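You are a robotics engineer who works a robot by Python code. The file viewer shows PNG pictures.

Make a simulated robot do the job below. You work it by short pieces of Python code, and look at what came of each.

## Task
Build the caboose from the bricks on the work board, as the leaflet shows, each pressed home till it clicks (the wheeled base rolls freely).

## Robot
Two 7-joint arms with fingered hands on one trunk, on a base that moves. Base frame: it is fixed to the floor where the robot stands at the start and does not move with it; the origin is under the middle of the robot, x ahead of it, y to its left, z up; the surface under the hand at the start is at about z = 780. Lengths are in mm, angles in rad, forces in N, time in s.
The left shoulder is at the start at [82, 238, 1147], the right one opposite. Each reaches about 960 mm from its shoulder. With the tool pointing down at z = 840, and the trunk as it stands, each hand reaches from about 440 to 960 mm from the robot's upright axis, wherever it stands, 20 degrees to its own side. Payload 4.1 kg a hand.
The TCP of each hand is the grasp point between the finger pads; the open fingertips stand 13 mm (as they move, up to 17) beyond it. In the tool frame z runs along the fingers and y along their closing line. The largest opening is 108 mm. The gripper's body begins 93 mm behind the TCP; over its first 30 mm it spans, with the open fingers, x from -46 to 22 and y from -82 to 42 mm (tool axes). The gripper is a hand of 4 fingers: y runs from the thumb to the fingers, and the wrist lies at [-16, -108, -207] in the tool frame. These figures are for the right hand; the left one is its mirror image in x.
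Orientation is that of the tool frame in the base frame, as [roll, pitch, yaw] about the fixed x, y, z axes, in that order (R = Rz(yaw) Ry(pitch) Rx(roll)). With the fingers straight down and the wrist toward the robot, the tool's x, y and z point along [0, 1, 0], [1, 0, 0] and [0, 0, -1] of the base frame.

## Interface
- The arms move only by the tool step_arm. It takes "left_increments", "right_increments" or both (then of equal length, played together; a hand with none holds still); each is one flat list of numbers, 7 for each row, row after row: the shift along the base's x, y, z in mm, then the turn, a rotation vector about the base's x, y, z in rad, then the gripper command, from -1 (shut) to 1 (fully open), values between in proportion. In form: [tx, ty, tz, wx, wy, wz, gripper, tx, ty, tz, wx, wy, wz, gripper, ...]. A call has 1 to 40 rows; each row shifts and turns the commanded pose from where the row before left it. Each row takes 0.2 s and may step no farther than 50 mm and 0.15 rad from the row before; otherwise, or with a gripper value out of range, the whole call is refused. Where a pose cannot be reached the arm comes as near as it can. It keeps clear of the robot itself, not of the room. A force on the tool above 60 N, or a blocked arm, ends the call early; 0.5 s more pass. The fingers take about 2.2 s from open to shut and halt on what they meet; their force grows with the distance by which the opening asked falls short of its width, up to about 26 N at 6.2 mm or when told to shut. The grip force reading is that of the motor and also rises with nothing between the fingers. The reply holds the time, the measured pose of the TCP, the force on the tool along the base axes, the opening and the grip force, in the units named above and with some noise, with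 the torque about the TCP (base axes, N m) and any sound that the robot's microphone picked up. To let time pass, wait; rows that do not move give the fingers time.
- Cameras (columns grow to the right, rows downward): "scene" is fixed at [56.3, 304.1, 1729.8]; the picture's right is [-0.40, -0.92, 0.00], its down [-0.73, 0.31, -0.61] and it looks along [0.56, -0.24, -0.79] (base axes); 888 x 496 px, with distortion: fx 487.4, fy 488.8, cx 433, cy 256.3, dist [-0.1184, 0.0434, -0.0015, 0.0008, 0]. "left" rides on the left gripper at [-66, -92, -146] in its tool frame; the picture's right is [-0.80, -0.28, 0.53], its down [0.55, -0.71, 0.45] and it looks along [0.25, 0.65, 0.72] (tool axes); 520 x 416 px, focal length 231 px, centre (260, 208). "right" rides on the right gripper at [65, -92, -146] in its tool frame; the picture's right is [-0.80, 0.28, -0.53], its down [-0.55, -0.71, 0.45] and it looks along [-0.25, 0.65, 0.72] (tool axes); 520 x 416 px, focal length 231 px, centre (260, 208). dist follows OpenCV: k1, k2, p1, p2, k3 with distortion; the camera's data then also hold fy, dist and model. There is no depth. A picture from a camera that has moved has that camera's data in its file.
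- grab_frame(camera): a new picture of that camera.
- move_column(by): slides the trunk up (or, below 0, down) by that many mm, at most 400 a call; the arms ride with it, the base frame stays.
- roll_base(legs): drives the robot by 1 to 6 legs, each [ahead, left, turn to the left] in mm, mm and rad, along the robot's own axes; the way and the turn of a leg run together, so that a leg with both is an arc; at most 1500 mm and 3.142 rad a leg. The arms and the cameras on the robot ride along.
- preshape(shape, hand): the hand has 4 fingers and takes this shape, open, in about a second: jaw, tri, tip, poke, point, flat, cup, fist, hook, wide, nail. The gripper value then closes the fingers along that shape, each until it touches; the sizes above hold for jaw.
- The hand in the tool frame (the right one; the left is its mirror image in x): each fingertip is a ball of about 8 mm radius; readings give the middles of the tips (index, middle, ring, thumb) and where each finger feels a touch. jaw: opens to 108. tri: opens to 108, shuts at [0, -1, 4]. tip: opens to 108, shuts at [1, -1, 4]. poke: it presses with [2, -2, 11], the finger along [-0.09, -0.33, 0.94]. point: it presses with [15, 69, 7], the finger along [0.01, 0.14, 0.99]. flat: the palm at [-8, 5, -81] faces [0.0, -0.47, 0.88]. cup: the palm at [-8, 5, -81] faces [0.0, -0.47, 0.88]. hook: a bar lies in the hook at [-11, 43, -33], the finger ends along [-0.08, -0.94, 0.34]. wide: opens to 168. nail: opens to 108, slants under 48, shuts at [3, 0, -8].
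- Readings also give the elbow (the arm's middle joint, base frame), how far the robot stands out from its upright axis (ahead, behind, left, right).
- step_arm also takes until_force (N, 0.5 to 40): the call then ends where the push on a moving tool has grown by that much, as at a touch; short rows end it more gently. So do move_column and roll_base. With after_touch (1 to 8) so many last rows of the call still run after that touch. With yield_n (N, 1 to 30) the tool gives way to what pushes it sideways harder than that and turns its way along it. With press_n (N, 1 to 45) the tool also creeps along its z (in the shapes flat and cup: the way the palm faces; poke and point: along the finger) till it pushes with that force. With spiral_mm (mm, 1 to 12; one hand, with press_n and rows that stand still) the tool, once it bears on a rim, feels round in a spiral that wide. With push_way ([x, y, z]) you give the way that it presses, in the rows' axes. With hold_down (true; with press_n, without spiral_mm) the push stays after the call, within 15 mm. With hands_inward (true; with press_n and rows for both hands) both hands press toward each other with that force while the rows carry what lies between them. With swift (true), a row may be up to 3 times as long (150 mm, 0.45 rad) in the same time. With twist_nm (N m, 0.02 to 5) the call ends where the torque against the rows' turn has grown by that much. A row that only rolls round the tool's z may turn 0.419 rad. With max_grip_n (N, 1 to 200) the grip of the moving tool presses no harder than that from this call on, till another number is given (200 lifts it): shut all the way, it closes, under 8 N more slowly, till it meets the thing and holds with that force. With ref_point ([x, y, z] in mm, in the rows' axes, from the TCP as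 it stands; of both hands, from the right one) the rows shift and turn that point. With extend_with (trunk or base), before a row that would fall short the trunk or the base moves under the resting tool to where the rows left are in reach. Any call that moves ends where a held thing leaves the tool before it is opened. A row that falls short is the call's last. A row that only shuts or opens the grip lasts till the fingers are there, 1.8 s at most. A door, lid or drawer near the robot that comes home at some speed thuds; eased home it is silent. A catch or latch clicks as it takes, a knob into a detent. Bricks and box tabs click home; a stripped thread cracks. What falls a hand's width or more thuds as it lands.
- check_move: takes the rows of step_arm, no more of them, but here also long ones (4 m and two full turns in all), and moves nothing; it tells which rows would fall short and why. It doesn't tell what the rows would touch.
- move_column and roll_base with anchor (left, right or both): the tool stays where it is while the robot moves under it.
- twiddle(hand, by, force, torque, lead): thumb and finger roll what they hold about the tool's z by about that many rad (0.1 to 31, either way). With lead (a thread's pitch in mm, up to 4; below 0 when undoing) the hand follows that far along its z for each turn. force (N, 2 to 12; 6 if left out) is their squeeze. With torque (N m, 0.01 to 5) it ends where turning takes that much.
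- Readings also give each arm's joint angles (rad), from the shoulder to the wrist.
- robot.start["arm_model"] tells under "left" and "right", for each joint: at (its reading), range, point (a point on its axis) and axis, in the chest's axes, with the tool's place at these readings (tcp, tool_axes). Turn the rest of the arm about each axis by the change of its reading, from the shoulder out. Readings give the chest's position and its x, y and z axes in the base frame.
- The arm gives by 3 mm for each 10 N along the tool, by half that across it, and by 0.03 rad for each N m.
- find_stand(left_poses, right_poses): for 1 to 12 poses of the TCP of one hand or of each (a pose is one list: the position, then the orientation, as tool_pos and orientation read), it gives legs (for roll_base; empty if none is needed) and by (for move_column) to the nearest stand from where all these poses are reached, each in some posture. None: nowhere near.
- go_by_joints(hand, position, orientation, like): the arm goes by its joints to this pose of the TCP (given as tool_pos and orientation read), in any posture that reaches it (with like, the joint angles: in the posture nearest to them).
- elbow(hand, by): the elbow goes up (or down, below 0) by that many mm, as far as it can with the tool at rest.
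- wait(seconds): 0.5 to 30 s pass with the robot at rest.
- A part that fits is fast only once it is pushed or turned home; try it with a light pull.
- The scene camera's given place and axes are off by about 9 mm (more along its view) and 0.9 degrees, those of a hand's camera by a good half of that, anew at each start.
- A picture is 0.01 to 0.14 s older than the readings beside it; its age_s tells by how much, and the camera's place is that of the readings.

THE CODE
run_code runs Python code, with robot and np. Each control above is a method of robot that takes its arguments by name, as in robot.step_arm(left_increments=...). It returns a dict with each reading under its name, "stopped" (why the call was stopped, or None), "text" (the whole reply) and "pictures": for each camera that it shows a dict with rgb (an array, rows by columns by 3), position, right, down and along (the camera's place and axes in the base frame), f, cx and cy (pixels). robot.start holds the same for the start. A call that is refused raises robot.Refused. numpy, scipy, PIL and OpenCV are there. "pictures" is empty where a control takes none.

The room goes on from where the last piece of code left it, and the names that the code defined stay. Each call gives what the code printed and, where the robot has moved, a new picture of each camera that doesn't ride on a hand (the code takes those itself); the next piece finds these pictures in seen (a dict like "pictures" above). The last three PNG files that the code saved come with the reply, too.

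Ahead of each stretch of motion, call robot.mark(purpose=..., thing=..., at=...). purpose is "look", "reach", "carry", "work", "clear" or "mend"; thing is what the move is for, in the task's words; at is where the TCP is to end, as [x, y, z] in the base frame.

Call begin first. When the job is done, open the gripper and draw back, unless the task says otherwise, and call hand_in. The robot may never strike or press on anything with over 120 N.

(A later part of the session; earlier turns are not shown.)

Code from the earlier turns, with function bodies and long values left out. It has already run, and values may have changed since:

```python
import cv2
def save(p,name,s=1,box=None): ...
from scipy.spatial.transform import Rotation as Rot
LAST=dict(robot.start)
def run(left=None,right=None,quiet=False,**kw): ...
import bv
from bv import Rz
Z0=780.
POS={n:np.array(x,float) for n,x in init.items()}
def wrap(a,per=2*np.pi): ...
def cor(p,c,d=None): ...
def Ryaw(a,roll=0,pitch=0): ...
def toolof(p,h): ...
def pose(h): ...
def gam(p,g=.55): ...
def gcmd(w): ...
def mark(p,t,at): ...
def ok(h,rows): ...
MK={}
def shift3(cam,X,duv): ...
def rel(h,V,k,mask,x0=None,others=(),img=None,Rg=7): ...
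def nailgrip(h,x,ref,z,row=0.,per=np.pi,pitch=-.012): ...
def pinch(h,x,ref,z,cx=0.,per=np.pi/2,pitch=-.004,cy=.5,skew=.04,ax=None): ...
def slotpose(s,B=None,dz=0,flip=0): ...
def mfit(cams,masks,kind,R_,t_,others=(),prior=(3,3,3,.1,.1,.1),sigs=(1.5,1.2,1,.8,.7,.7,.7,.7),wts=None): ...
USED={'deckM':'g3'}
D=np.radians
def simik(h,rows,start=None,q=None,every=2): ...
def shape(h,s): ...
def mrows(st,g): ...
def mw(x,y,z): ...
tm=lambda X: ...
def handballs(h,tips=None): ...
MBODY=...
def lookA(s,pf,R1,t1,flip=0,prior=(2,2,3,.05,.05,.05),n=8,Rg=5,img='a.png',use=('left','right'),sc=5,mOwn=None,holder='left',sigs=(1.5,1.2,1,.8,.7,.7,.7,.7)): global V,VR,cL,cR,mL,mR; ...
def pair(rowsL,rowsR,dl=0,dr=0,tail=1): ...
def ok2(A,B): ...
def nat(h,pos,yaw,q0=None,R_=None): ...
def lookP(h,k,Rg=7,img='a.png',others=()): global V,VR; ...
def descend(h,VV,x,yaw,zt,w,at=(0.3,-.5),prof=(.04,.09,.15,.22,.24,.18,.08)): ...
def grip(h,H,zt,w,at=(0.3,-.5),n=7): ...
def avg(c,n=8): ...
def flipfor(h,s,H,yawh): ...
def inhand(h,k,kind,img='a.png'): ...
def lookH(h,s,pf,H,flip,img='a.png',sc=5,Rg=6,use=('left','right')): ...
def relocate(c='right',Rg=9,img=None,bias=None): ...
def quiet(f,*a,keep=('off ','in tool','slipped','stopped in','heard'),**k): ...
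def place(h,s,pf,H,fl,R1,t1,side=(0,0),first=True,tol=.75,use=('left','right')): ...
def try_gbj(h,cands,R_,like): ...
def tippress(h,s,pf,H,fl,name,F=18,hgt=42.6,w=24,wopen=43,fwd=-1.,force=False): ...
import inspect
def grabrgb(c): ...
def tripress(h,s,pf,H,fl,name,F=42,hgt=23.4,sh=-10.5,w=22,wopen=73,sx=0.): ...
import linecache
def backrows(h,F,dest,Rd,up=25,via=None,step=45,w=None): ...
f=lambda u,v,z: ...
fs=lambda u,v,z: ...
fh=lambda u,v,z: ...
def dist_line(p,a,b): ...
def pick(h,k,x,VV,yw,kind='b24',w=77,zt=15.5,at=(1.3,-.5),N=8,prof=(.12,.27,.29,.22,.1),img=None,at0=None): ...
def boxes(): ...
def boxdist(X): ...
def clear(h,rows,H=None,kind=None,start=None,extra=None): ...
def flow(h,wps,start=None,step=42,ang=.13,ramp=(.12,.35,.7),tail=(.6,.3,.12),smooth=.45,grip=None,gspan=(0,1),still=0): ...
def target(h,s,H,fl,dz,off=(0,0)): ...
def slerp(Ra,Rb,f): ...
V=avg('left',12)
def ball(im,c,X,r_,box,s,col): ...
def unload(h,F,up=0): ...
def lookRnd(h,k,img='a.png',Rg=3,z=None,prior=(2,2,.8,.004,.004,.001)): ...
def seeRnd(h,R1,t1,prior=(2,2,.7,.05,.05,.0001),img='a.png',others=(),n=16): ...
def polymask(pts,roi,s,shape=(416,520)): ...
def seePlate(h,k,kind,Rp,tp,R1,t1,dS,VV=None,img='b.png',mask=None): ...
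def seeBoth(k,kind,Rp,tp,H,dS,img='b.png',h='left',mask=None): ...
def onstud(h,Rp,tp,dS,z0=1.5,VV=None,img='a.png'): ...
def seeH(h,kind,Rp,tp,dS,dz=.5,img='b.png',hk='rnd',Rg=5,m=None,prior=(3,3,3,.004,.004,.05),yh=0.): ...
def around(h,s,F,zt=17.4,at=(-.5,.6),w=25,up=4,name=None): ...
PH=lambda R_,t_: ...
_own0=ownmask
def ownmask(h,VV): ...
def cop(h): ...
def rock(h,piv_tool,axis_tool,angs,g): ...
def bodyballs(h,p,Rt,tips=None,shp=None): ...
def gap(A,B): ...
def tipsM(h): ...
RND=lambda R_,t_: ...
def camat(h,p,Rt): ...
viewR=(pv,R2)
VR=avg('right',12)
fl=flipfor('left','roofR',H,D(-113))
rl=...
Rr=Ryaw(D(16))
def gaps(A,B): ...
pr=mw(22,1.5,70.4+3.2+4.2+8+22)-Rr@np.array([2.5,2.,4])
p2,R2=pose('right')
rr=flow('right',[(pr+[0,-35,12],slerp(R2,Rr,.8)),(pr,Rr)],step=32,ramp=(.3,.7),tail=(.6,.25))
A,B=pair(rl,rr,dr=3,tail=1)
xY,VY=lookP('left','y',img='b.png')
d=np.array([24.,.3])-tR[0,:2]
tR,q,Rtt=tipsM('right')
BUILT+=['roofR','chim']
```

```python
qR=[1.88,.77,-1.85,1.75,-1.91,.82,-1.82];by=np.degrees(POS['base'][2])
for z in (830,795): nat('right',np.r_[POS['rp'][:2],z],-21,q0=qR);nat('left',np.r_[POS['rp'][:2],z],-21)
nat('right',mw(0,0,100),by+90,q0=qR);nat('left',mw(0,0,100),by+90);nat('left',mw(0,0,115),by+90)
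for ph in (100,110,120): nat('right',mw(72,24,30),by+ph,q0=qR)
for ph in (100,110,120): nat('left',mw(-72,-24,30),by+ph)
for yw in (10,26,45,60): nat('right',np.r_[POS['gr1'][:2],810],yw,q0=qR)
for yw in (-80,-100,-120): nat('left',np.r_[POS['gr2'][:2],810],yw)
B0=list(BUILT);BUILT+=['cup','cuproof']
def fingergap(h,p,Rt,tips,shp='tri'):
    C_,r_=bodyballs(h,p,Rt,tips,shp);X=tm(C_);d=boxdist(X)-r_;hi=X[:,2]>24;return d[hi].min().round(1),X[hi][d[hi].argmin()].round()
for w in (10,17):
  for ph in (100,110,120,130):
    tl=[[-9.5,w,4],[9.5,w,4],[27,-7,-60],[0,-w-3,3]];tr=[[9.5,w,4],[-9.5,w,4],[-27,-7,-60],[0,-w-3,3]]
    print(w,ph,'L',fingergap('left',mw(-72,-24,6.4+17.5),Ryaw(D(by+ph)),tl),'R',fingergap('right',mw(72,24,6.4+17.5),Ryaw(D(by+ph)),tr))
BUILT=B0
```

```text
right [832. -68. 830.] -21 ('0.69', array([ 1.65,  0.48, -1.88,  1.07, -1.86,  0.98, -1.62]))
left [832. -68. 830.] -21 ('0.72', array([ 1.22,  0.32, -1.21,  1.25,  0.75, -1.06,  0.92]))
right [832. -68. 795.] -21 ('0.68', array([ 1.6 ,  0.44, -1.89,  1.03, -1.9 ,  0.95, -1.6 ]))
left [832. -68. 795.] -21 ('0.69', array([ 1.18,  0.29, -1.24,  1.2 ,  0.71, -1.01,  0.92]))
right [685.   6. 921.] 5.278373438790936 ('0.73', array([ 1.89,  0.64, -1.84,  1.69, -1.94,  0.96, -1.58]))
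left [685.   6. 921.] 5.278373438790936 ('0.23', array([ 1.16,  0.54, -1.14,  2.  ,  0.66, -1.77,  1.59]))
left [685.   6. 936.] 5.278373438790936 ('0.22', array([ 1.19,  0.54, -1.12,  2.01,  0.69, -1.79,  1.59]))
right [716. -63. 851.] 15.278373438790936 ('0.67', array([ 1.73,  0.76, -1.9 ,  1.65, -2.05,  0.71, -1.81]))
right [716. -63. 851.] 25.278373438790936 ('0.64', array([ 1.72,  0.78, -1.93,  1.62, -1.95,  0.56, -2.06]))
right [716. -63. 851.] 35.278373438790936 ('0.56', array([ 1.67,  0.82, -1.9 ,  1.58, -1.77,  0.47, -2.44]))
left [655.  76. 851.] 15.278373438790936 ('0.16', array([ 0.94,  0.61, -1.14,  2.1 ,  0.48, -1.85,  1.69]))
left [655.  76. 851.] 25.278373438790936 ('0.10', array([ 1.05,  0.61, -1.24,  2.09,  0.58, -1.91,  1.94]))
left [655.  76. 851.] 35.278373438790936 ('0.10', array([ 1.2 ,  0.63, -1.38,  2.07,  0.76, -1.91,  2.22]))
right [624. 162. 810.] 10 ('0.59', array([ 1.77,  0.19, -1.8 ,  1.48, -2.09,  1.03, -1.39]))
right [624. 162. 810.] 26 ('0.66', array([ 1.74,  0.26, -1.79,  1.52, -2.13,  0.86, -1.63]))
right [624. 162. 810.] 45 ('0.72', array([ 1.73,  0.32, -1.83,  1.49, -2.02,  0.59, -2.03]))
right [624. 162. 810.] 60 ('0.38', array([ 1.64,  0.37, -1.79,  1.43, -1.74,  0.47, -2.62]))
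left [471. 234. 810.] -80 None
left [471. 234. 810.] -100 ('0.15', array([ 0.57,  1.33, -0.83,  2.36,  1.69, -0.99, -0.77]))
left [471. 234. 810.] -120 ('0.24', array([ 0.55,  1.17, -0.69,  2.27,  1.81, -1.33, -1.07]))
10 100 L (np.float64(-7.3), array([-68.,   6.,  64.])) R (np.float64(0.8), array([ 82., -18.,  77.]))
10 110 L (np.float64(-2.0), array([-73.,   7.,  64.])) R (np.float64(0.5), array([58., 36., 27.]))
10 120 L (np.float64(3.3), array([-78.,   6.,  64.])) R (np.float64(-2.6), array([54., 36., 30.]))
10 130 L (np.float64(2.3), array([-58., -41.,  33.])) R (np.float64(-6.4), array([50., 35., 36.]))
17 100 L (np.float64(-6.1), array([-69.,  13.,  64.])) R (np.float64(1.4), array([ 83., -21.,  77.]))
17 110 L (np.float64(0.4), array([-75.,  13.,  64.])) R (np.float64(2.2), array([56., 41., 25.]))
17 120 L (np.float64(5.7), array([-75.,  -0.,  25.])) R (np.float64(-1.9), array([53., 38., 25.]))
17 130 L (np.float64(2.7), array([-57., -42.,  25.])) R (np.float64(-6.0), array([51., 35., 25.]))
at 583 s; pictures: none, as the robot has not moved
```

```python
p2,R2=pose('right');Rv=viewR[1];pv=mw(185,5,112);viewR=(pv,Rv)
rr=np.vstack([unload('right',44,6),flow('right',[(p2+[-3,0,34],R2),(p2+[0,-60,42],slerp(R2,Rv,.5)),(pv,Rv)],start=(p2+[-4,0,6],R2),step=40,ramp=(.4,.8),tail=(.6,.25))])
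clear('right',rr[2:],start=(p2+[-4,0,6],R2))
rl=descend('left',VY,xY,xY[2],19,46,at=(1.,0.),prof=(.1,.22,.26,.2,.14,.08))
A,B=pair(rl,rr,dl=3,tail=0);print(ok2(A,B))
mark('reach','yellow 2x2 brick',np.r_[xY[:2],807])
r=run(left=A,right=B,max_grip_n=12)
H,R1,t1=inhand('left','y','b22',img=None);assert abs(H[1][1]-1)<4 and abs(H[1][0]-2)<5
r=grip('left',H,18.,42,at=(2,1),n=8)
H,R1,t1=inhand('left','y','b22',img='a.png')
quiet(relocate,'right',keep=('base',),Rg=10,bias=[.5,2.8],img='b.png');print(POS['base'])
```

```text
clearance piece [99, 99, 99, 99, 99, 99, 99]
  clearance hand  [4, 5, 16, 36, 64, 92, 109]
every row is in reach

t 585.6 stopped: None
  left pos [700.9, 310.4, 808.2] ori [3.141, 0.001, 0.507] F [-0.1, -0.4, -0.7] T [-0.02, -0.02, -0.01] w 45.5 gf 0.0
  right pos [708.7, -178.2, 935.6] ori [3.066, -0.423, 1.869] F [0.4, -0.5, 0.9] T [0.02, -0.01, -0.03] w 0.2 gf 0.0
   left joints allow a turn about the tool's z of : [2.793, 0.0]
   right joints allow a turn about the tool's z of : [0.0, 0.0]
   y [700.54 311.51] -60.5 coarse [2. 1.] 0.47/0.25 sc 25 in tool [ 1.51 -1.3  18.73]
  mfit d [ 0.29 -0.31 -0.43 -0.53  0.02  0.15] sd [0.31 0.25 0.28 0.52 0.54 0.31] sc [26] last 0.13
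  world [700.83 311.2  788.55] [ -0.27  -0.45 -60.39] in tool [ 1.61 -0.9  19.16] tilt about tool x,y [-0.39 -0.44]
t 588.0 stopped: None
  left pos [699.3, 312.3, 808.4] ori [3.14, 0.002, 0.508] F [0.7, 0.6, 0.5] T [0.0, -0.02, 0.02] w 27.0 gf 7.7
   left_mean force : [-0.18, 0.02, 0.19]
   left_touch : [[-9.1, 12.3, 4.1], [10.6, 14.1, 3.8], None, [1.2, -17.8, 3.5]]
   right_mean force : [0.09, -0.03, -0.01]
   left joints allow a turn about the tool's z of : [2.793, 0.0]
[[-8.5, 19.2, 3.6], [9.5, 20.0, 4.9], [26.5, -5.6, -68.3], [1.7, -23.7, 3.2]]
   y [700.28 315.56] -64.4 coarse [-1.  6.] 0.37/0.18 sc 22 in tool [ 2.42 -1.51 18.26]
  mfit d [-0.39 -0.27  0.16 -0.7   0.54 -0.15] sd [0.35 0.27 0.34 0.59 0.49 0.38] sc [21] last 0.1
  world [699.89 315.29 789.13] [ -0.79  -0.4  -64.5 ] in tool [ 1.95 -1.46 18.1 ] tilt about tool x,y [-0.32 -0.88]
  base [685.11   2.44] -84.6
  base [685.14   2.5 ] -84.5
[684.64  -0.3   -1.48]
at 588 s; pictures: scene, a.png, b.png
```

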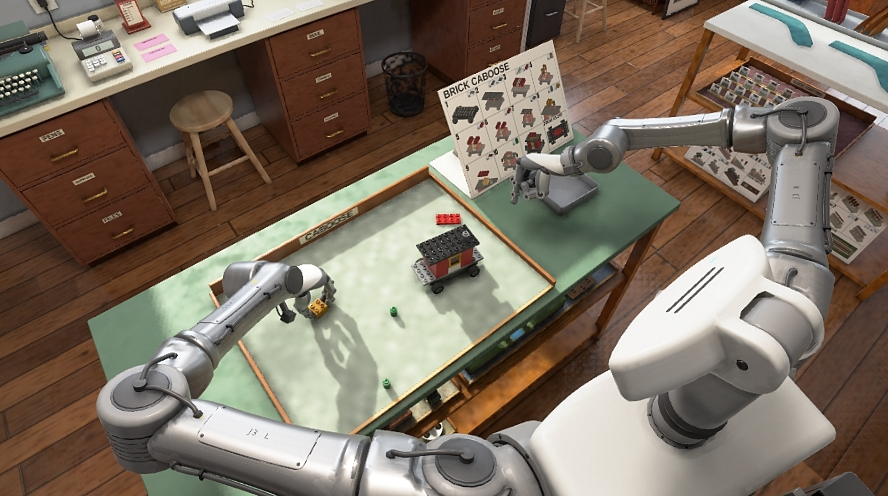

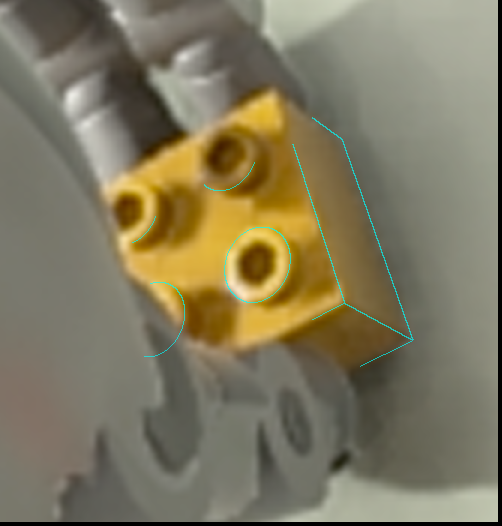

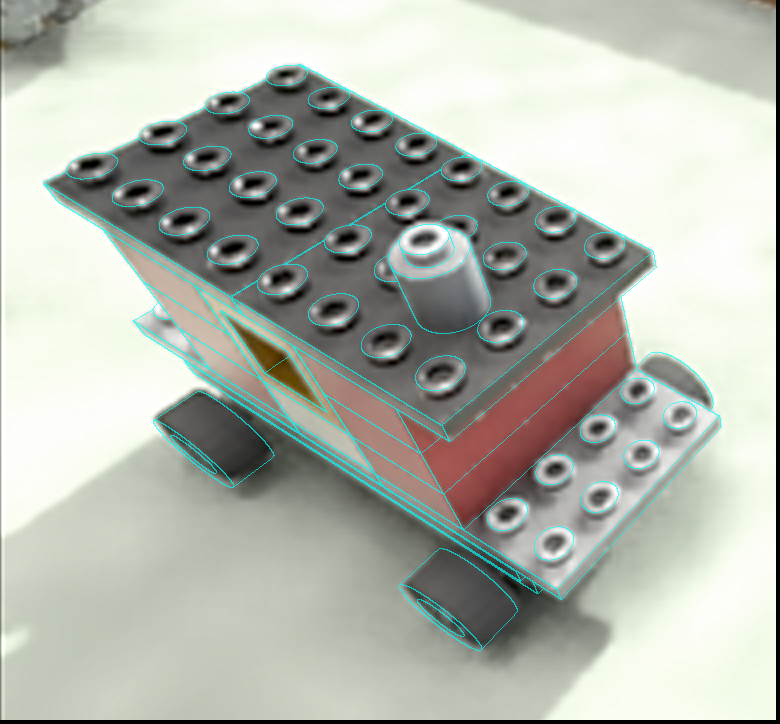

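```python
B22=lambda R_,t_:[('b22',R_,t_)]
fl=flipfor('left','cup',H,D(6));a,Ra=target('left','cup',H,fl,13,(-2,0));p,Rt=pose('left')
rows=flow('left',[(p+[0,-6,45],Rt),((690,140,a[2]+8),slerp(Rt,Ra,.7)),(a+[-2,14,9],Ra),(a,Ra)],step=38,still=1)
print(fl,len(rows),np.degrees(np.arctan2(Ra[1,1],Ra[0,1])));simik('left',rows,every=0);clear('left',rows,H,'b22');gaps(*pair(rows,np.zeros((1,7))+[0,0,0,0,0,0,1],tail=0))
assert ok('left',rows)
mark('carry','yellow 2x2 brick (cupola)',a)
r=run(left=rows);assert not r['stopped']
R1,t1,H=quiet(lookH,'left','cup',B22,H,fl,sc=5,keep=('off ','in tool','slipped','tie','mfit'))
```

```text
90 17 9.063502006581116
  end q [ 1.41  0.62 -1.4   2.01  0.84 -1.64  1.85] margin 0.37 max step 0.38
  clearance piece [213, 210, 204, 184, 161, 140, 121, 104, 81, 58, 30, 18, 18, 15, 11, 10, 10]
  clearance hand  [183, 183, 182, 168, 149, 132, 113, 94, 77, 58, 34, 23, 22, 18, 15, 13, 13]
  gap between hands [426, 424, 417, 400, 379, 359, 339, 320, 289, 249, 205, 159, 113, 88, 79, 75, 75]
t 592.7 stopped: None
  left pos [686.3, -1.7, 923.4] ori [-3.133, -0.021, 1.728] F [0.3, 0.0, -0.4] T [0.02, 0.01, 0.01] w 26.2 gf 8.4
   left_touch : [[-10.5, 12.7, 4.0], [8.7, 14.1, 3.8], None, [1.1, -17.9, 2.8]]
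   left joints allow a turn about the tool's z of : [4.363, -1.396]
  tie left [ 1.41  3.34 -0.27 -0.02  0.07 -0.05] sc 12 coarse [-4.  0.] 0.43/0.13
  tie left [ 1.41  3.34 -0.28 -0.03  0.07 -0.05] sc 12 coarse [-4.  0.] 0.46/0.14
  tie right [ 0.13  3.25  1.04 -0.12  0.1  -0.1 ] sc 16 coarse [-2. -2.] 0.50/0.19
  mfit d [-0.15  0.27 -0.22  1.12  1.01  0.44] sd [0.12 0.14 0.11 0.25 0.27 0.23] sc [12, 13] last 0.05
  off cup model xyz [ 1.75 -2.43 13.78] rot deg [-1.14  1.54  0.5 ]
  in tool [ 2.23 -1.56 18.33] was [ 1.95 -1.46 18.1 ]
at 593 s; pictures: scene, a.png
```

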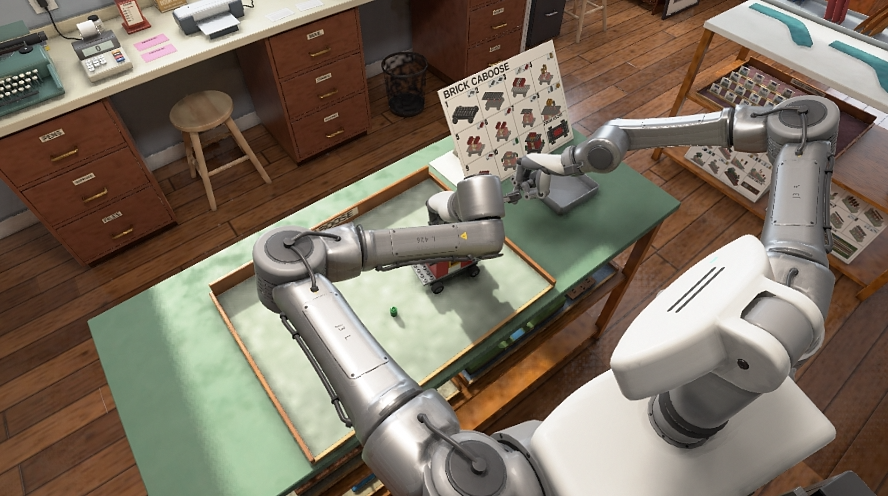

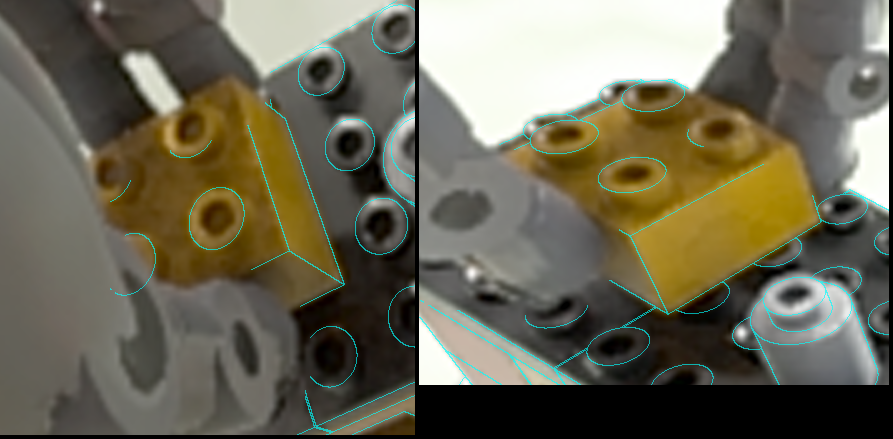

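```python
R1,t1,H=place('left','cup',B22,H,fl,R1,t1,side=(0,0));print(LAST.get('left_touch'))
```

```text
off cup model xyz [0.55 1.02 6.77] rot deg [-0.54  0.14  0.34]
  in tool [ 2.08 -1.78 17.7 ] was [ 2.23 -1.56 18.33]
   F [-0.6, 0.1, 1.9]
  off cup model xyz [-1.3   0.64  4.56] rot deg [-1.    0.35 -0.29]
  in tool [ 2.13 -1.94 17.36] was [ 2.08 -1.78 17.7 ]
   stopped in row 3 (left hand) : the force on the tool changed by as much as was asked; the commanded pose now lies on the row's 
   F [0.3, -0.7, 0.8]
  off cup model xyz [-1.27  1.71  4.45] rot deg [-0.28  0.01 -0.4 ]
  in tool [ 1.86 -1.7  16.98] was [ 2.13 -1.94 17.36]
   F [-0.8, 0.3, -0.9]
  off cup model xyz [-0.28 -0.78  4.67] rot deg [ 1.08 -0.05 -0.59]
  in tool [ 1.64 -1.58 16.64] was [ 1.86 -1.7  16.98]
   stopped in row 3 (left hand) : the force on the tool changed by as much as was asked; the commanded pose now lies on the row's 
   F [-0.4, -0.2, 0.1]
  off cup model xyz [ 0.38 -0.26  3.88] rot deg [-0.51  0.33 -0.44]
  in tool [ 1.78 -1.97 16.38] was [ 1.64 -1.58 16.64]
   F [-0.7, -0.6, -0.4]
  off cup model xyz [ 0.19 -0.08  3.72] rot deg [-0.2   0.26 -0.15]
  in tool [ 2.15 -1.48 17.47] was [ 1.78 -1.97 16.38]
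[[-10.2, 13.4, 3.9], [9.4, 15.2, 4.2], None, [1.3, -18.5, 2.9]]
at 599 s; pictures: scene, a.png
```

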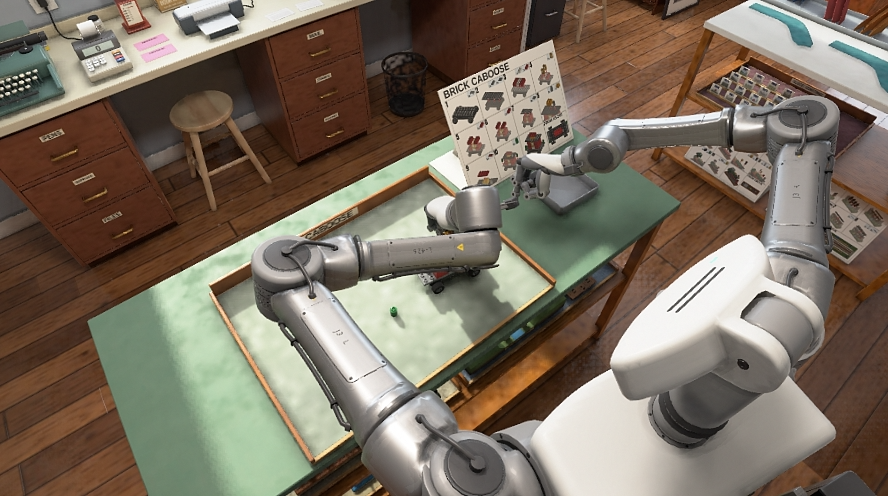

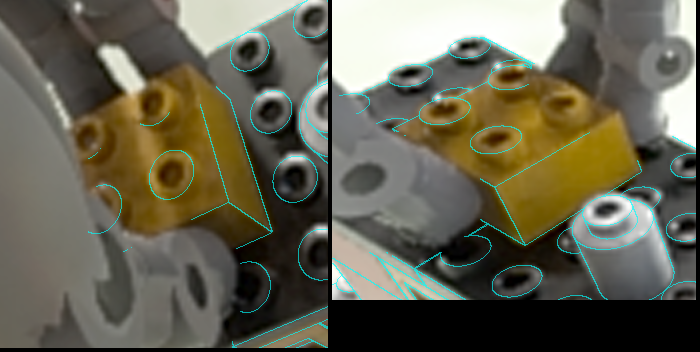

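```python
r=tripress('left','cup',B22,H,fl,'yellow 2x2 brick (cupola)',F=26,sh=-18,w=20,wopen=42)
```

```text
off cup model xyz [-0.12 -0.33  3.54] rot deg [-0.87  0.41  1.13]
  fingers at [  0.6  -0.2 111.3] w 21.4 [[9.4, 0.2, 111.5], [-8.2, -0.5, 111.2], [-26.2, -30.7, 173.5], [2.0, -37.1, 111.3]]
  F [-0.9, 0.8, 26.3] T [0.2, -0.44, -0.06] heard click None
  off cup model xyz [ 0.13 -0.36  0.82] rot deg [0.25 0.89 0.33]
at 603 s; pictures: scene, a.png
```

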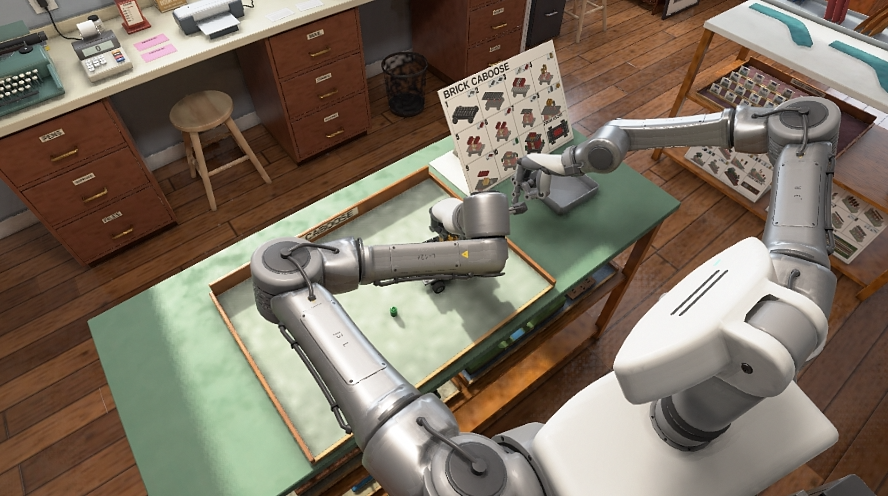

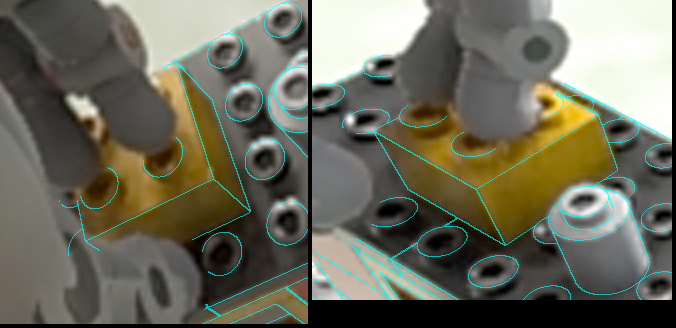

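```python
BUILT.append('cup');USED['cup']='y'
print([k for k in MK.keys()])
xr=rel('right',avg('right',12),'rp',_own0('right',VR),Rg=6,img='b.png')
key=np.array([mw(-32,-16,100),mw(32,-16,100),mw(32,16,100),mw(-32,16,100),mw(-64,-32,70),mw(-80,-32,6),mw(64,-32,70),np.r_[POS['gr1'][:2],800]]);m=_own0('left',V)
by=POS['base'][2];Bm=Rz(by)
RLp=Rot.from_rotvec(Bm@[0,D(-8),0]).as_matrix()@Ryaw(by+D(118))
for yw,pv in ((-35,(619,161,900)),(-35,(624,162,930)),(-50,(624,162,920)),(-50,(610,170,930)),(-65,(624,162,920))):
    Rn=Rz(D(yw)-by-D(118))@RLp;c=camat('left',np.array(pv,float),Rn);U=bv.proj(c,key)
    print(yw,pv,tm(c['position']).round(),[(int(u),int(v),'x' if 0<=v<416 and 0<=u<520 and m[int(v),int(u)] else '') for u,v in U],'gap %.0f'%gap(bodyballs('left',np.array(pv,float),Rn),bodyballs('right',mw(0,0,100),Ryaw(by+D(90)))))
    nat('left',pv,yw,q0=[1.127,1.21,-1.286,2.34,.887,-1.009,.941],R_=Rn);nat('left',np.r_[POS['gr1'][:2],810],yw,q0=[1.127,1.21,-1.286,2.34,.887,-1.009,.941],R_=Rn)
nat('left',mw(-72,-24,25),33,q0=[1.2,.63,-1.38,2.07,.76,-1.91,2.22],R_=RLp);
```

```text
[('left', 80), ('left', 64), ('left', 0), ('left', 'n66'), ('left', 'n56'), ('left', 'n40'), ('left', 'n15'), ('left', 'n0'), ('left', 'n21')]
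   rp [832.89 -66.41] -111.1 coarse [ 0. -1.] 0.55/0.29 sc 32 in tool [  5.54 140.57 173.89]
-35 (619, 161, 900) [-186. -140.  240.] [(288, 107, ''), (314, 62, ''), (287, 65, ''), (261, 107, ''), (298, 156, ''), (307, 201, ''), (344, 67, ''), (293, 280, '')] gap 76
left [619 161 900] -35 ('0.23', array([ 1.12,  1.23, -1.26,  2.28,  1.07, -0.9 ,  0.87]))
left [624. 162. 810.] -35 ('0.34', array([ 0.97,  1.14, -1.33,  2.18,  0.86, -0.82,  0.88]))
-35 (624, 162, 930) [-186. -135.  270.] [(301, 130, ''), (324, 87, ''), (299, 88, ''), (276, 128, ''), (310, 174, ''), (316, 213, ''), (351, 89, ''), (304, 286, '')] gap 70
left [624 162 930] -35 ('0.23', array([ 1.18,  1.25, -1.23,  2.28,  1.17, -0.93,  0.84]))
left [624. 162. 810.] -35 ('0.34', array([ 0.97,  1.14, -1.33,  2.18,  0.86, -0.82,  0.88]))
-50 (624, 162, 920) [-209. -127.  260.] [(266, 130, ''), (278, 90, ''), (254, 95, ''), (241, 134, ''), (283, 170, ''), (297, 209, ''), (302, 90, ''), (302, 285, '')] gap 68
left [624 162 920] -50 ('0.31', array([ 1.17,  1.23, -1.2 ,  2.21,  1.39, -0.88,  0.43]))
left [624. 162. 810.] -50 ('0.39', array([ 1.05,  1.15, -1.36,  2.12,  1.14, -0.72,  0.47]))
-50 (610, 170, 930) [-218. -140.  270.] [(261, 132, ''), (272, 94, ''), (251, 99, ''), (238, 135, ''), (277, 169, ''), (291, 206, ''), (295, 94, ''), (295, 277, '')] gap 66
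left [610 170 930] -50 ('0.26', array([ 1.17,  1.28, -1.19,  2.25,  1.41, -0.88,  0.44]))
left [624. 162. 810.] -50 ('0.39', array([ 1.05,  1.15, -1.36,  2.12,  1.14, -0.72,  0.47]))
-65 (624, 162, 920) [-229. -114.  260.] [(237, 142, ''), (239, 106, ''), (217, 115, ''), (213, 150, 'x'), (260, 176, ''), (280, 213, ''), (260, 105, ''), (302, 285, '')] gap 62
left [624 162 920] -65 ('0.40', array([ 1.11,  1.18, -1.06,  2.11,  1.63, -0.98,  0.03]))
left [624. 162. 810.] -65 ('0.47', array([ 1.02,  1.11, -1.24,  2.04,  1.45, -0.81, -0.  ]))
left [654.  69. 846.] 33 ('0.23', array([ 1.14,  0.69, -1.35,  2.12,  0.7 , -1.78,  2.23]))
at 603 s; pictures: b.png
```

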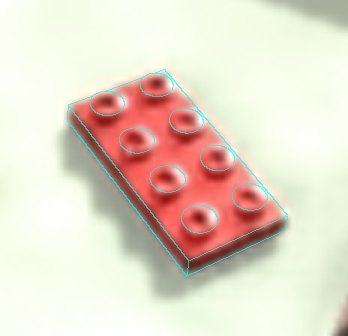

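```python
POS['rp']=np.array([832.4,-68.,xr[2]])
gp,gR=pinch('right',POS['rp'],D(-21),822,cx=0.,per=np.pi,skew=.0,cy=0,ax=None);gR=Ryaw(POS['rp'][2]+np.pi/2);gp=np.r_[POS['rp'][:2],822];print(np.degrees(POS['rp'][2])+90)
mark('reach','red 2x4 plate (cupola roof)',np.r_[gp[:2],794])
shape('right','nail')
p,Rt=pose('left');RLv=Rz(D(-30)-by-D(118))@RLp;pLv=np.array([626,160,900.])
rl=np.vstack([unload('left',26,6),flow('left',[(p+[0,10,18],Rt),((650,110,945),slerp(Rt,RLv,.7)),(pLv,RLv)],start=(p+[0,0,6],Rt),step=42,ang=.14,ramp=(.4,.8),tail=(.6,.25),grip=gcmd(28),gspan=(.2,.7))])
p2,R2=pose('right')
rr=flow('right',[((800,-105,900),slerp(R2,gR,.7)),(gp+[-2,-2,22],gR),(gp,gR)],step=36,ramp=(.3,.7),tail=(.6,.25),grip=gcmd(30),gspan=(0,.6))
A,B=pair(rl,rr,dr=2,tail=1);print(len(rl),len(rr),ok2(A,B));gaps(A,B);clear('left',rl[2:],start=(p+[0,0,6],Rt));clear('right',rr);simik('left',rl,every=0,start=(p-[0,0,14],Rt));simik('right',rr,every=0);
```

```text
-21.13740057362041
  shape nail [[0.1, 59.1, 3.6], [-9.6, -3.8, -51.1], [-27.2, -8.6, -59.5], [-6.8, -57.3, 3.0]] [706.8, -180.4, 937.0]
10 9 every row is in reach

  gap between hands [78, 77, 78, 92, 111, 123, 109, 108, 108, 114, 115, 115]
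  clearance piece [99, 99, 99, 99, 99, 99, 99, 99]
  clearance hand  [8, 14, 19, 36, 37, 44, 56, 64]
  clearance piece [99, 99, 99, 99, 99, 99, 99, 99, 99]
  clearance hand  [106, 102, 80, 58, 36, 19, 18, 23, 20]
  end q [ 1.26  1.24 -1.45  2.28  0.99 -0.84  1.05] margin 0.24 max step 0.18
  end q [ 1.7   0.44 -2.01  1.06 -1.77  0.91 -1.6 ] margin 0.56 max step 0.34
at 604 s; pictures: scene
```

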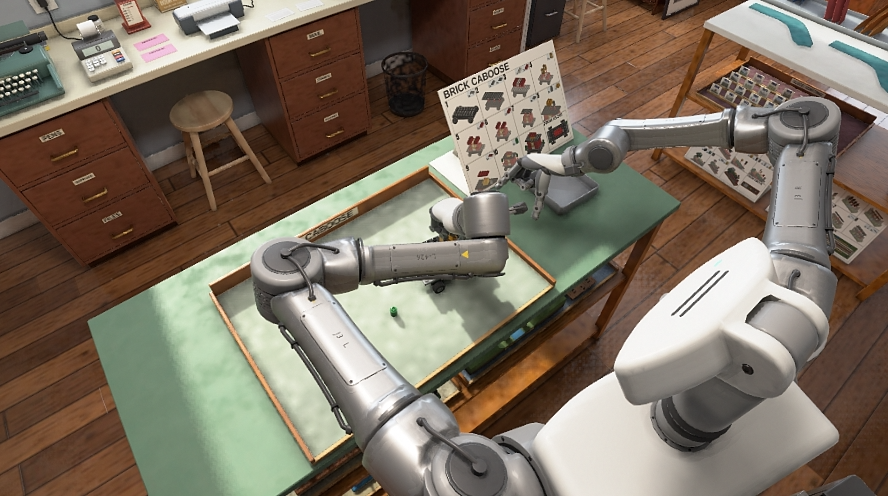

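```python
tipsN=[[1,22,0],[-9.6,-3.8,-51],[-27,-8.6,-59],[-2,-22,0]]
for z in (822,793):
    C_,r_=bodyballs('right',np.r_[gp[:2],z],gR,tipsN);d=boxdist(tm(C_))-r_;i=d.argmin();print(z,d[i].round(),((C_[i]-np.r_[gp[:2],z])@gR).round(),r_[i],tm(C_[i]).round())
hb=handballs('right');p,Rt=p2.copy(),R2
for w_ in rr:
    p=p+w_[:3];Rt=Rot.from_rotvec(w_[3:6]).as_matrix()@Rt;C_=np.array([p+Rt@c for c,_ in hb]);r_=np.array([x for _,x in hb]);d=boxdist(tm(C_))-r_;i=d.argmin()
    ds=np.linalg.norm(np.c_[np.maximum(865-C_[:,0],0),np.maximum(C_[:,1]+157,0)],axis=1)-r_
    print(p.round(),d[i].round(),hb[i][0].round(),'stand',ds.min().round())
```

```text
822 40.0 [ -7. -45. -88.] 26.285714285714285 [68. 97. 89.]
793 31.0 [ -16. -108. -207.] 62.0 [ 47.  37. 179.]
[ 713. -174.  933.] 106.0 [ 0. 59.  4.] stand 63.0
[ 729. -162.  927.] 102.0 [ -7. -57.   3.] stand 47.0
[ 751. -144.  919.] 80.0 [ -7. -57.   3.] stand 25.0
[ 773. -126.  910.] 58.0 [ -7. -57.   3.] stand 12.0
[ 795. -109.  900.] 36.0 [ -7. -62.  -3.] stand 20.0
[812. -91. 878.] 19.0 [ -7. -68. -11.] stand 16.0
[826. -75. 850.] 23.0 [ -9. -65. -46.] stand 28.0
[831. -69. 830.] 23.0 [ -7. -68. -11.] stand 34.0
[832. -68. 822.] 20.0 [ -7. -68. -11.] stand 35.0
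at 604 s; pictures: none, as the robot has not moved
```

```python
rr=flow('right',[((795,-95,902),slerp(R2,gR,.7)),(gp+[-2,-1,22],gR),(gp,gR)],step=36,ramp=(.3,.7),tail=(.6,.25),grip=gcmd(30),gspan=(0,.3))
A,B=pair(rl,rr,dr=2,tail=1);gaps(A,B)
r=run(left=A,right=B,max_grip_n=5);print(r['right_fingertips'],r['left_fingertips'])
VR=avg('right',16);save(gam(VR,.7),'r.png',6,(160,160,340,350))
quiet(relocate,'left',keep=('base',),Rg=10,img='b.png');print(POS['base'])
```

```text
gap between hands [78, 77, 77, 89, 106, 115, 100, 101, 106, 114, 115, 115]
t 607.8 stopped: None
  left pos [626.6, 163.9, 900.4] ori [-3.041, 0.123, 1.056] F [0.2, -0.6, 0.7] T [0.0, 0.01, -0.01] w 28.4 gf 0.1
  right pos [834.3, -68.0, 822.3] ori [-3.137, -0.002, 1.202] F [0.4, 0.5, 0.2] T [-0.03, -0.01, 0.01] w 30.8 gf 0.0
   left joints allow a turn about the tool's z of : [3.84, -2.094]
   right joints allow a turn about the tool's z of : [1.047, -0.698]
[[1.1, 23.2, -7.4], [-8.9, -4.5, -50.8], [-27.2, -8.6, -59.5], [-0.7, -23.1, -9.9]] [[-10.4, 21.6, 3.4], [10.0, 21.8, 3.8], [27.2, -8.3, -59.7], [0.8, -23.0, 3.2]]
  base [685.03  -0.92] -84.4
  base [684.81  -0.69] -84.4
[684.81  -0.69  -1.47]
at 608 s; pictures: scene, r.png, b.png
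```

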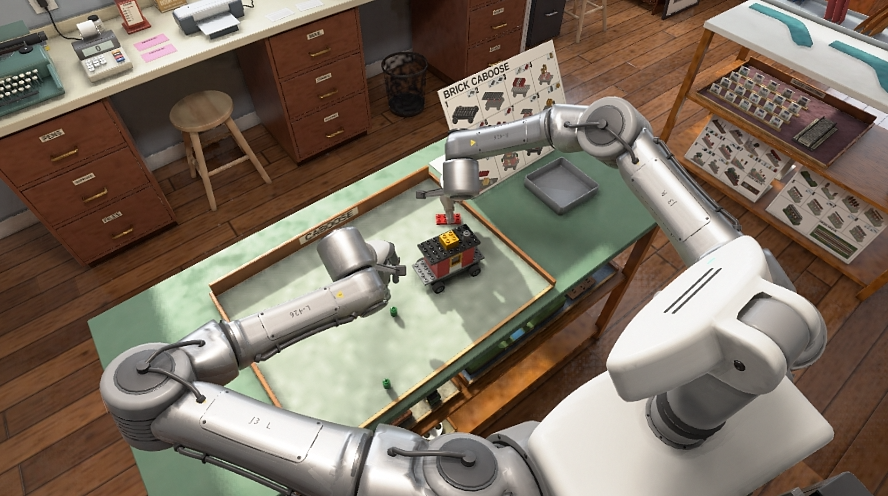

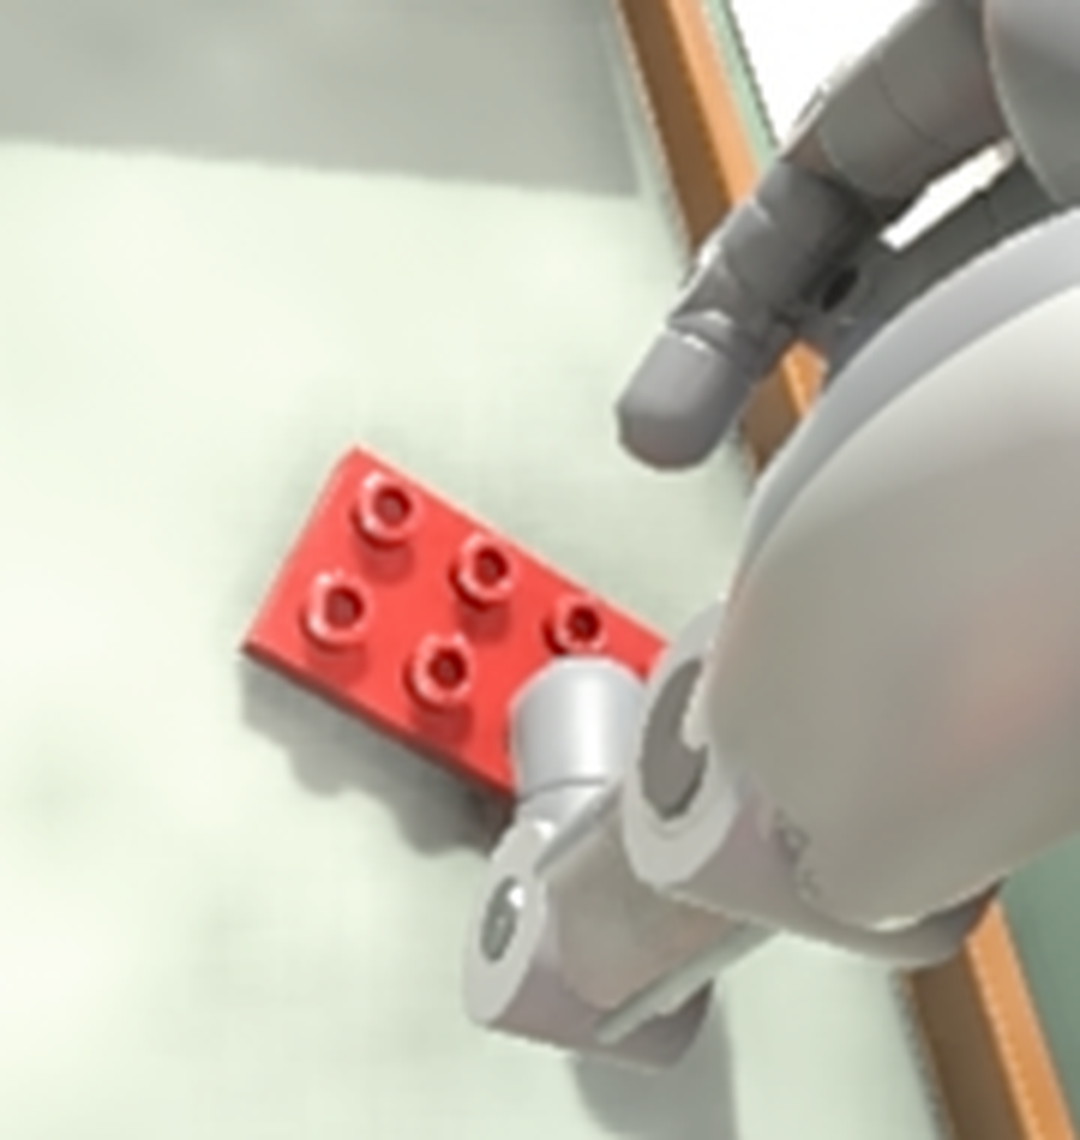

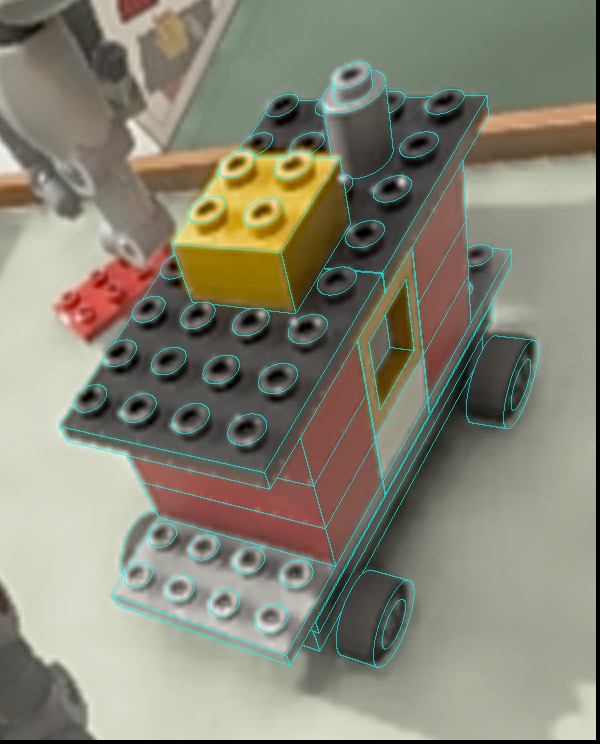

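```python
mR30=1-polymask([(985,0),(1080,0),(1080,870),(1000,885),(950,965),(790,930),(715,985),(715,1020),(690,1075),(480,1030),(458,985),(480,875),(510,820),(505,720),(540,660),(600,648),(650,680),(680,630),(718,598),(745,510),(780,440),(745,410),(710,460),(665,475),(620,450),(612,400),(660,325),(690,260),(770,160),(820,85),(900,30)],(160,160),6)
mR30=cv2.dilate(mR30,np.ones((3,3),np.uint8))|MBODY['right'].astype(np.uint8)
def seeP(h,k,kind,m,Rp=None,tp=None,img='a.png',prior=(3,3,3,.004,.004,.05),Rg=5,n=16):
    VV=avg(h,n);c=cor(VV,h);p,Rt=toolof(VV,h)
    if Rp is None: Rp,tp=Rz(POS[k][2]),np.r_[POS[k][:2],Z0]
    if Rg: d,s1,s2=bv.coarse(c,[(kind,Rp,tp)],[],m,Rg);tp=tp.copy();tp[:2]+=shift3(c,tp+[0,0,6],d)[:2]
    x0=quiet(mfit,[c],[m],kind,Rp,tp,prior=(3,3,.01,.0003,.0003,.05),sigs=(1.2,1,.8,.7,.7,.7),keep=())
    Rp,tp=quiet(mfit,[c],[m],kind,Rp,tp,prior=prior,sigs=(1.2,1,.8,.7,.7,.7,.7,.7,.7,.7),keep=())
    print('  ',k,'world',tp.round(1),Rot.from_matrix(Rp).as_euler('xyz',degrees=True).round(1),'in tool free',((tp-p)@Rt).round(1),'fixed z',((x0[1]-p)@Rt).round(1),'tilt',np.degrees(np.cross([0,0,-1],Rt.T@Rp[:,2])[:2]).round(1))
    if img:
        U=bv.proj(c,np.array([tp,p]));u=U.mean(0).astype(int);roi=(u[0]-65,u[1]-60,u[0]+50,u[1]+60);im=bv.overlay(gam(c,.7),[(kind,Rp,tp)],roi=roi,s=8,mask=m);im=np.ascontiguousarray(im)
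        for t in np.array(LAST[h+'_fingertips']):
            if t[2]>-30: ball(im,c,p+Rt@t,7.5,np.array(roi),8,(255,255,0))
        save(im,img)
    return Rp,tp,(Rt.T@Rp,(tp-p)@Rt),VV
Rp,tp,H,VV=seeP('right','rp','p24',mR30)
```

```text
rp world [832.6 -66.9 790.1] [  -0.2   -0.2 -111.7] in tool free [ 0.1 -1.3 32.3] fixed z [-0.2 -0.7 33.4] tilt [-0.1 -0.3]
at 608 s; pictures: a.png
```

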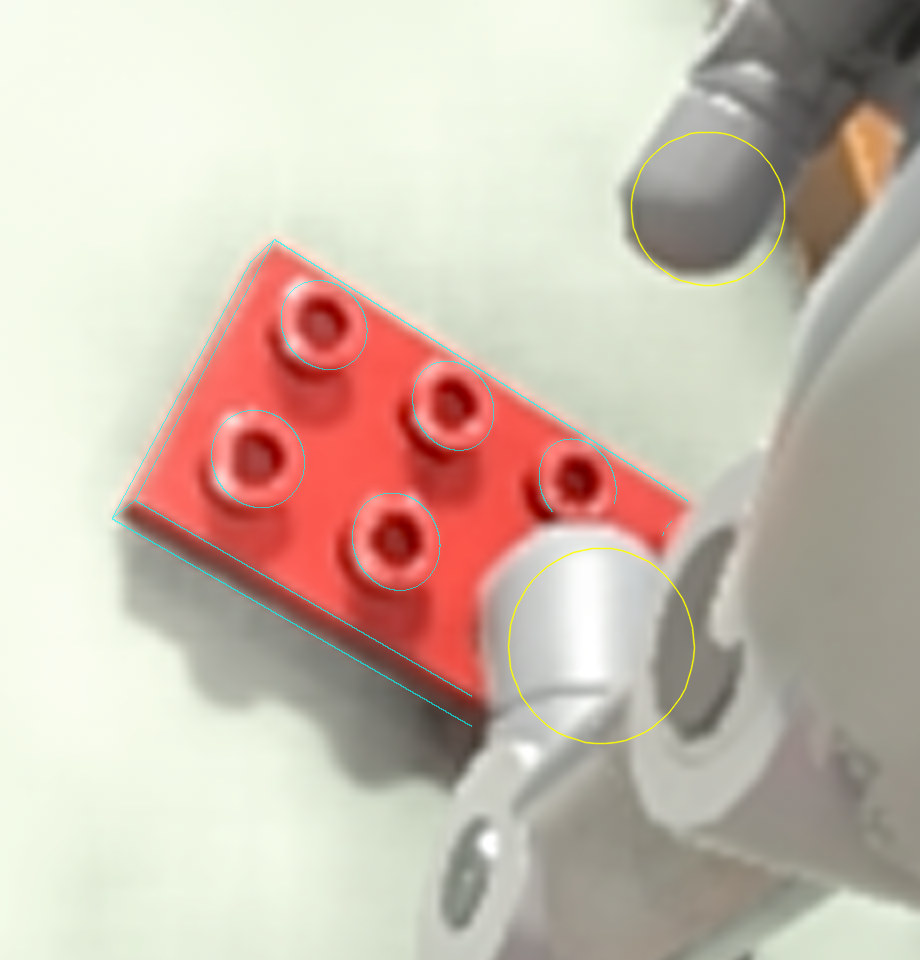

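```python
p,Rt=pose('right');dv=Rt@[H[1][0]-2.8,H[1][1]-.4,23.5];dz=wrap(np.arctan2(Rp[1,0],Rp[0,0])+np.pi/2-.02-np.arctan2(Rt[1,1],Rt[0,1]),np.pi);g=gcmd(38)
r=run(right=[np.r_[dv*[.5,.5,.22],0,0,dz*.5,g],np.r_[dv*[.5,.5,.38],0,0,dz*.5,g],np.r_[dv*[0,0,.28],0,0,0,g],np.r_[dv*[0,0,.12],0,0,0,g],[0,0,0,0,0,0,g]],max_grip_n=5);print(r['right_fingertips'])
m=cv2.dilate(mR30,np.ones((5,5),np.uint8));Rp,tp,H,VV=seeP('right','rp','p24',m,Rp,tp)
```

```text
t 608.9 stopped: None
  right pos [832.4, -71.6, 797.8] ori [3.141, 0.001, 1.171] F [0.7, 0.6, -0.3] T [0.0, 0.01, 0.02] w 38.8 gf 0.1
   right joints allow a turn about the tool's z of : [0.873, -0.698]
[[1.1, 26.9, -7.8], [-8.9, -4.5, -50.8], [-27.2, -8.6, -59.5], [-0.4, -28.1, -9.0]]
   rp world [833.3 -67.4 789.8] [  -0.2   -0.3 -111.5] in tool free [3.4 0.2 8.6] fixed z [3.5 0.  8.3] tilt [ 0.3 -0.3]
at 609 s; pictures: scene, a.png
```

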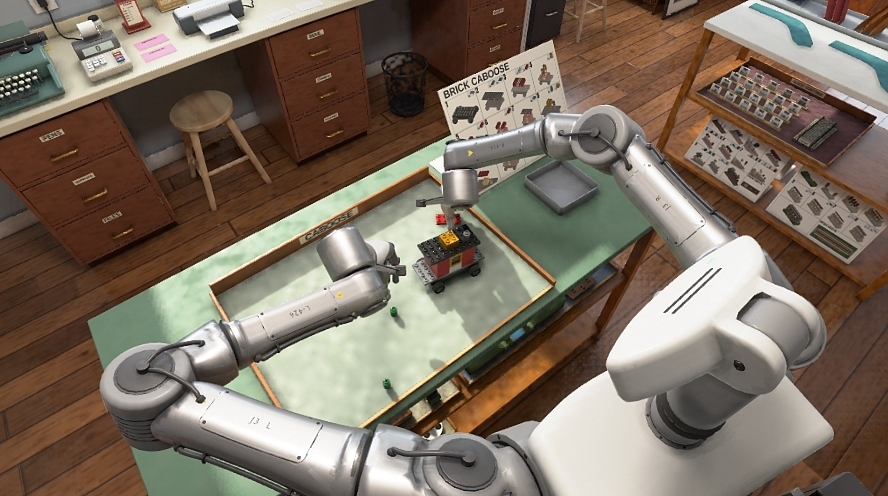

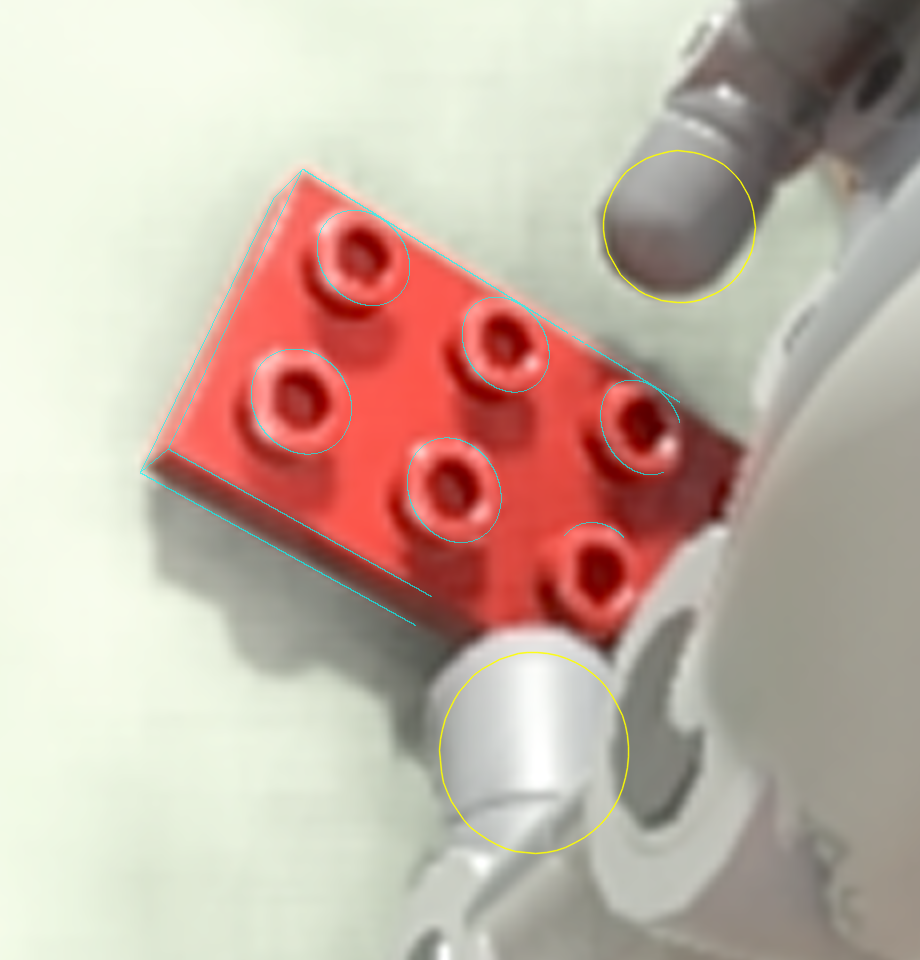

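```python
p,Rt=pose('right');dv=Rt@[1.,0,2.]
r=run(right=[np.r_[dv,0,0,0,g]]+[[0,0,0,0,0,0,g]]*5,press_n=3);print(r['right_fingertips'])
Rp,tp,H,VV=seeP('right','rp','p24',m,Rp,tp)
```

```text
t 610.5 stopped: None
  right pos [833.3, -69.4, 792.6] ori [3.136, 0.002, 1.173] F [0.5, -1.0, 3.3] T [0.0, -0.06, -0.01] w 39.5 gf 0.1
   left_mean force : [0.04, -0.06, -0.24]
   right_mean force : [0.17, -0.02, 1.6]
   right_touch : [[3.1, 24.8, 0.4], None, None, None]
   right joints allow a turn about the tool's z of : [0.873, -0.698]
[[1.1, 26.9, -7.8], [-8.9, -4.5, -50.8], [-27.2, -8.6, -59.5], [-0.4, -28.1, -9.0]]
   rp world [832.8 -67.4 790.5] [  -0.2   -0.5 -111.7] in tool free [ 2.2 -0.5  1.9] fixed z [ 2.  -0.1  2.6] tilt [ 0.5 -0.4]
at 611 s; pictures: scene, a.png
```

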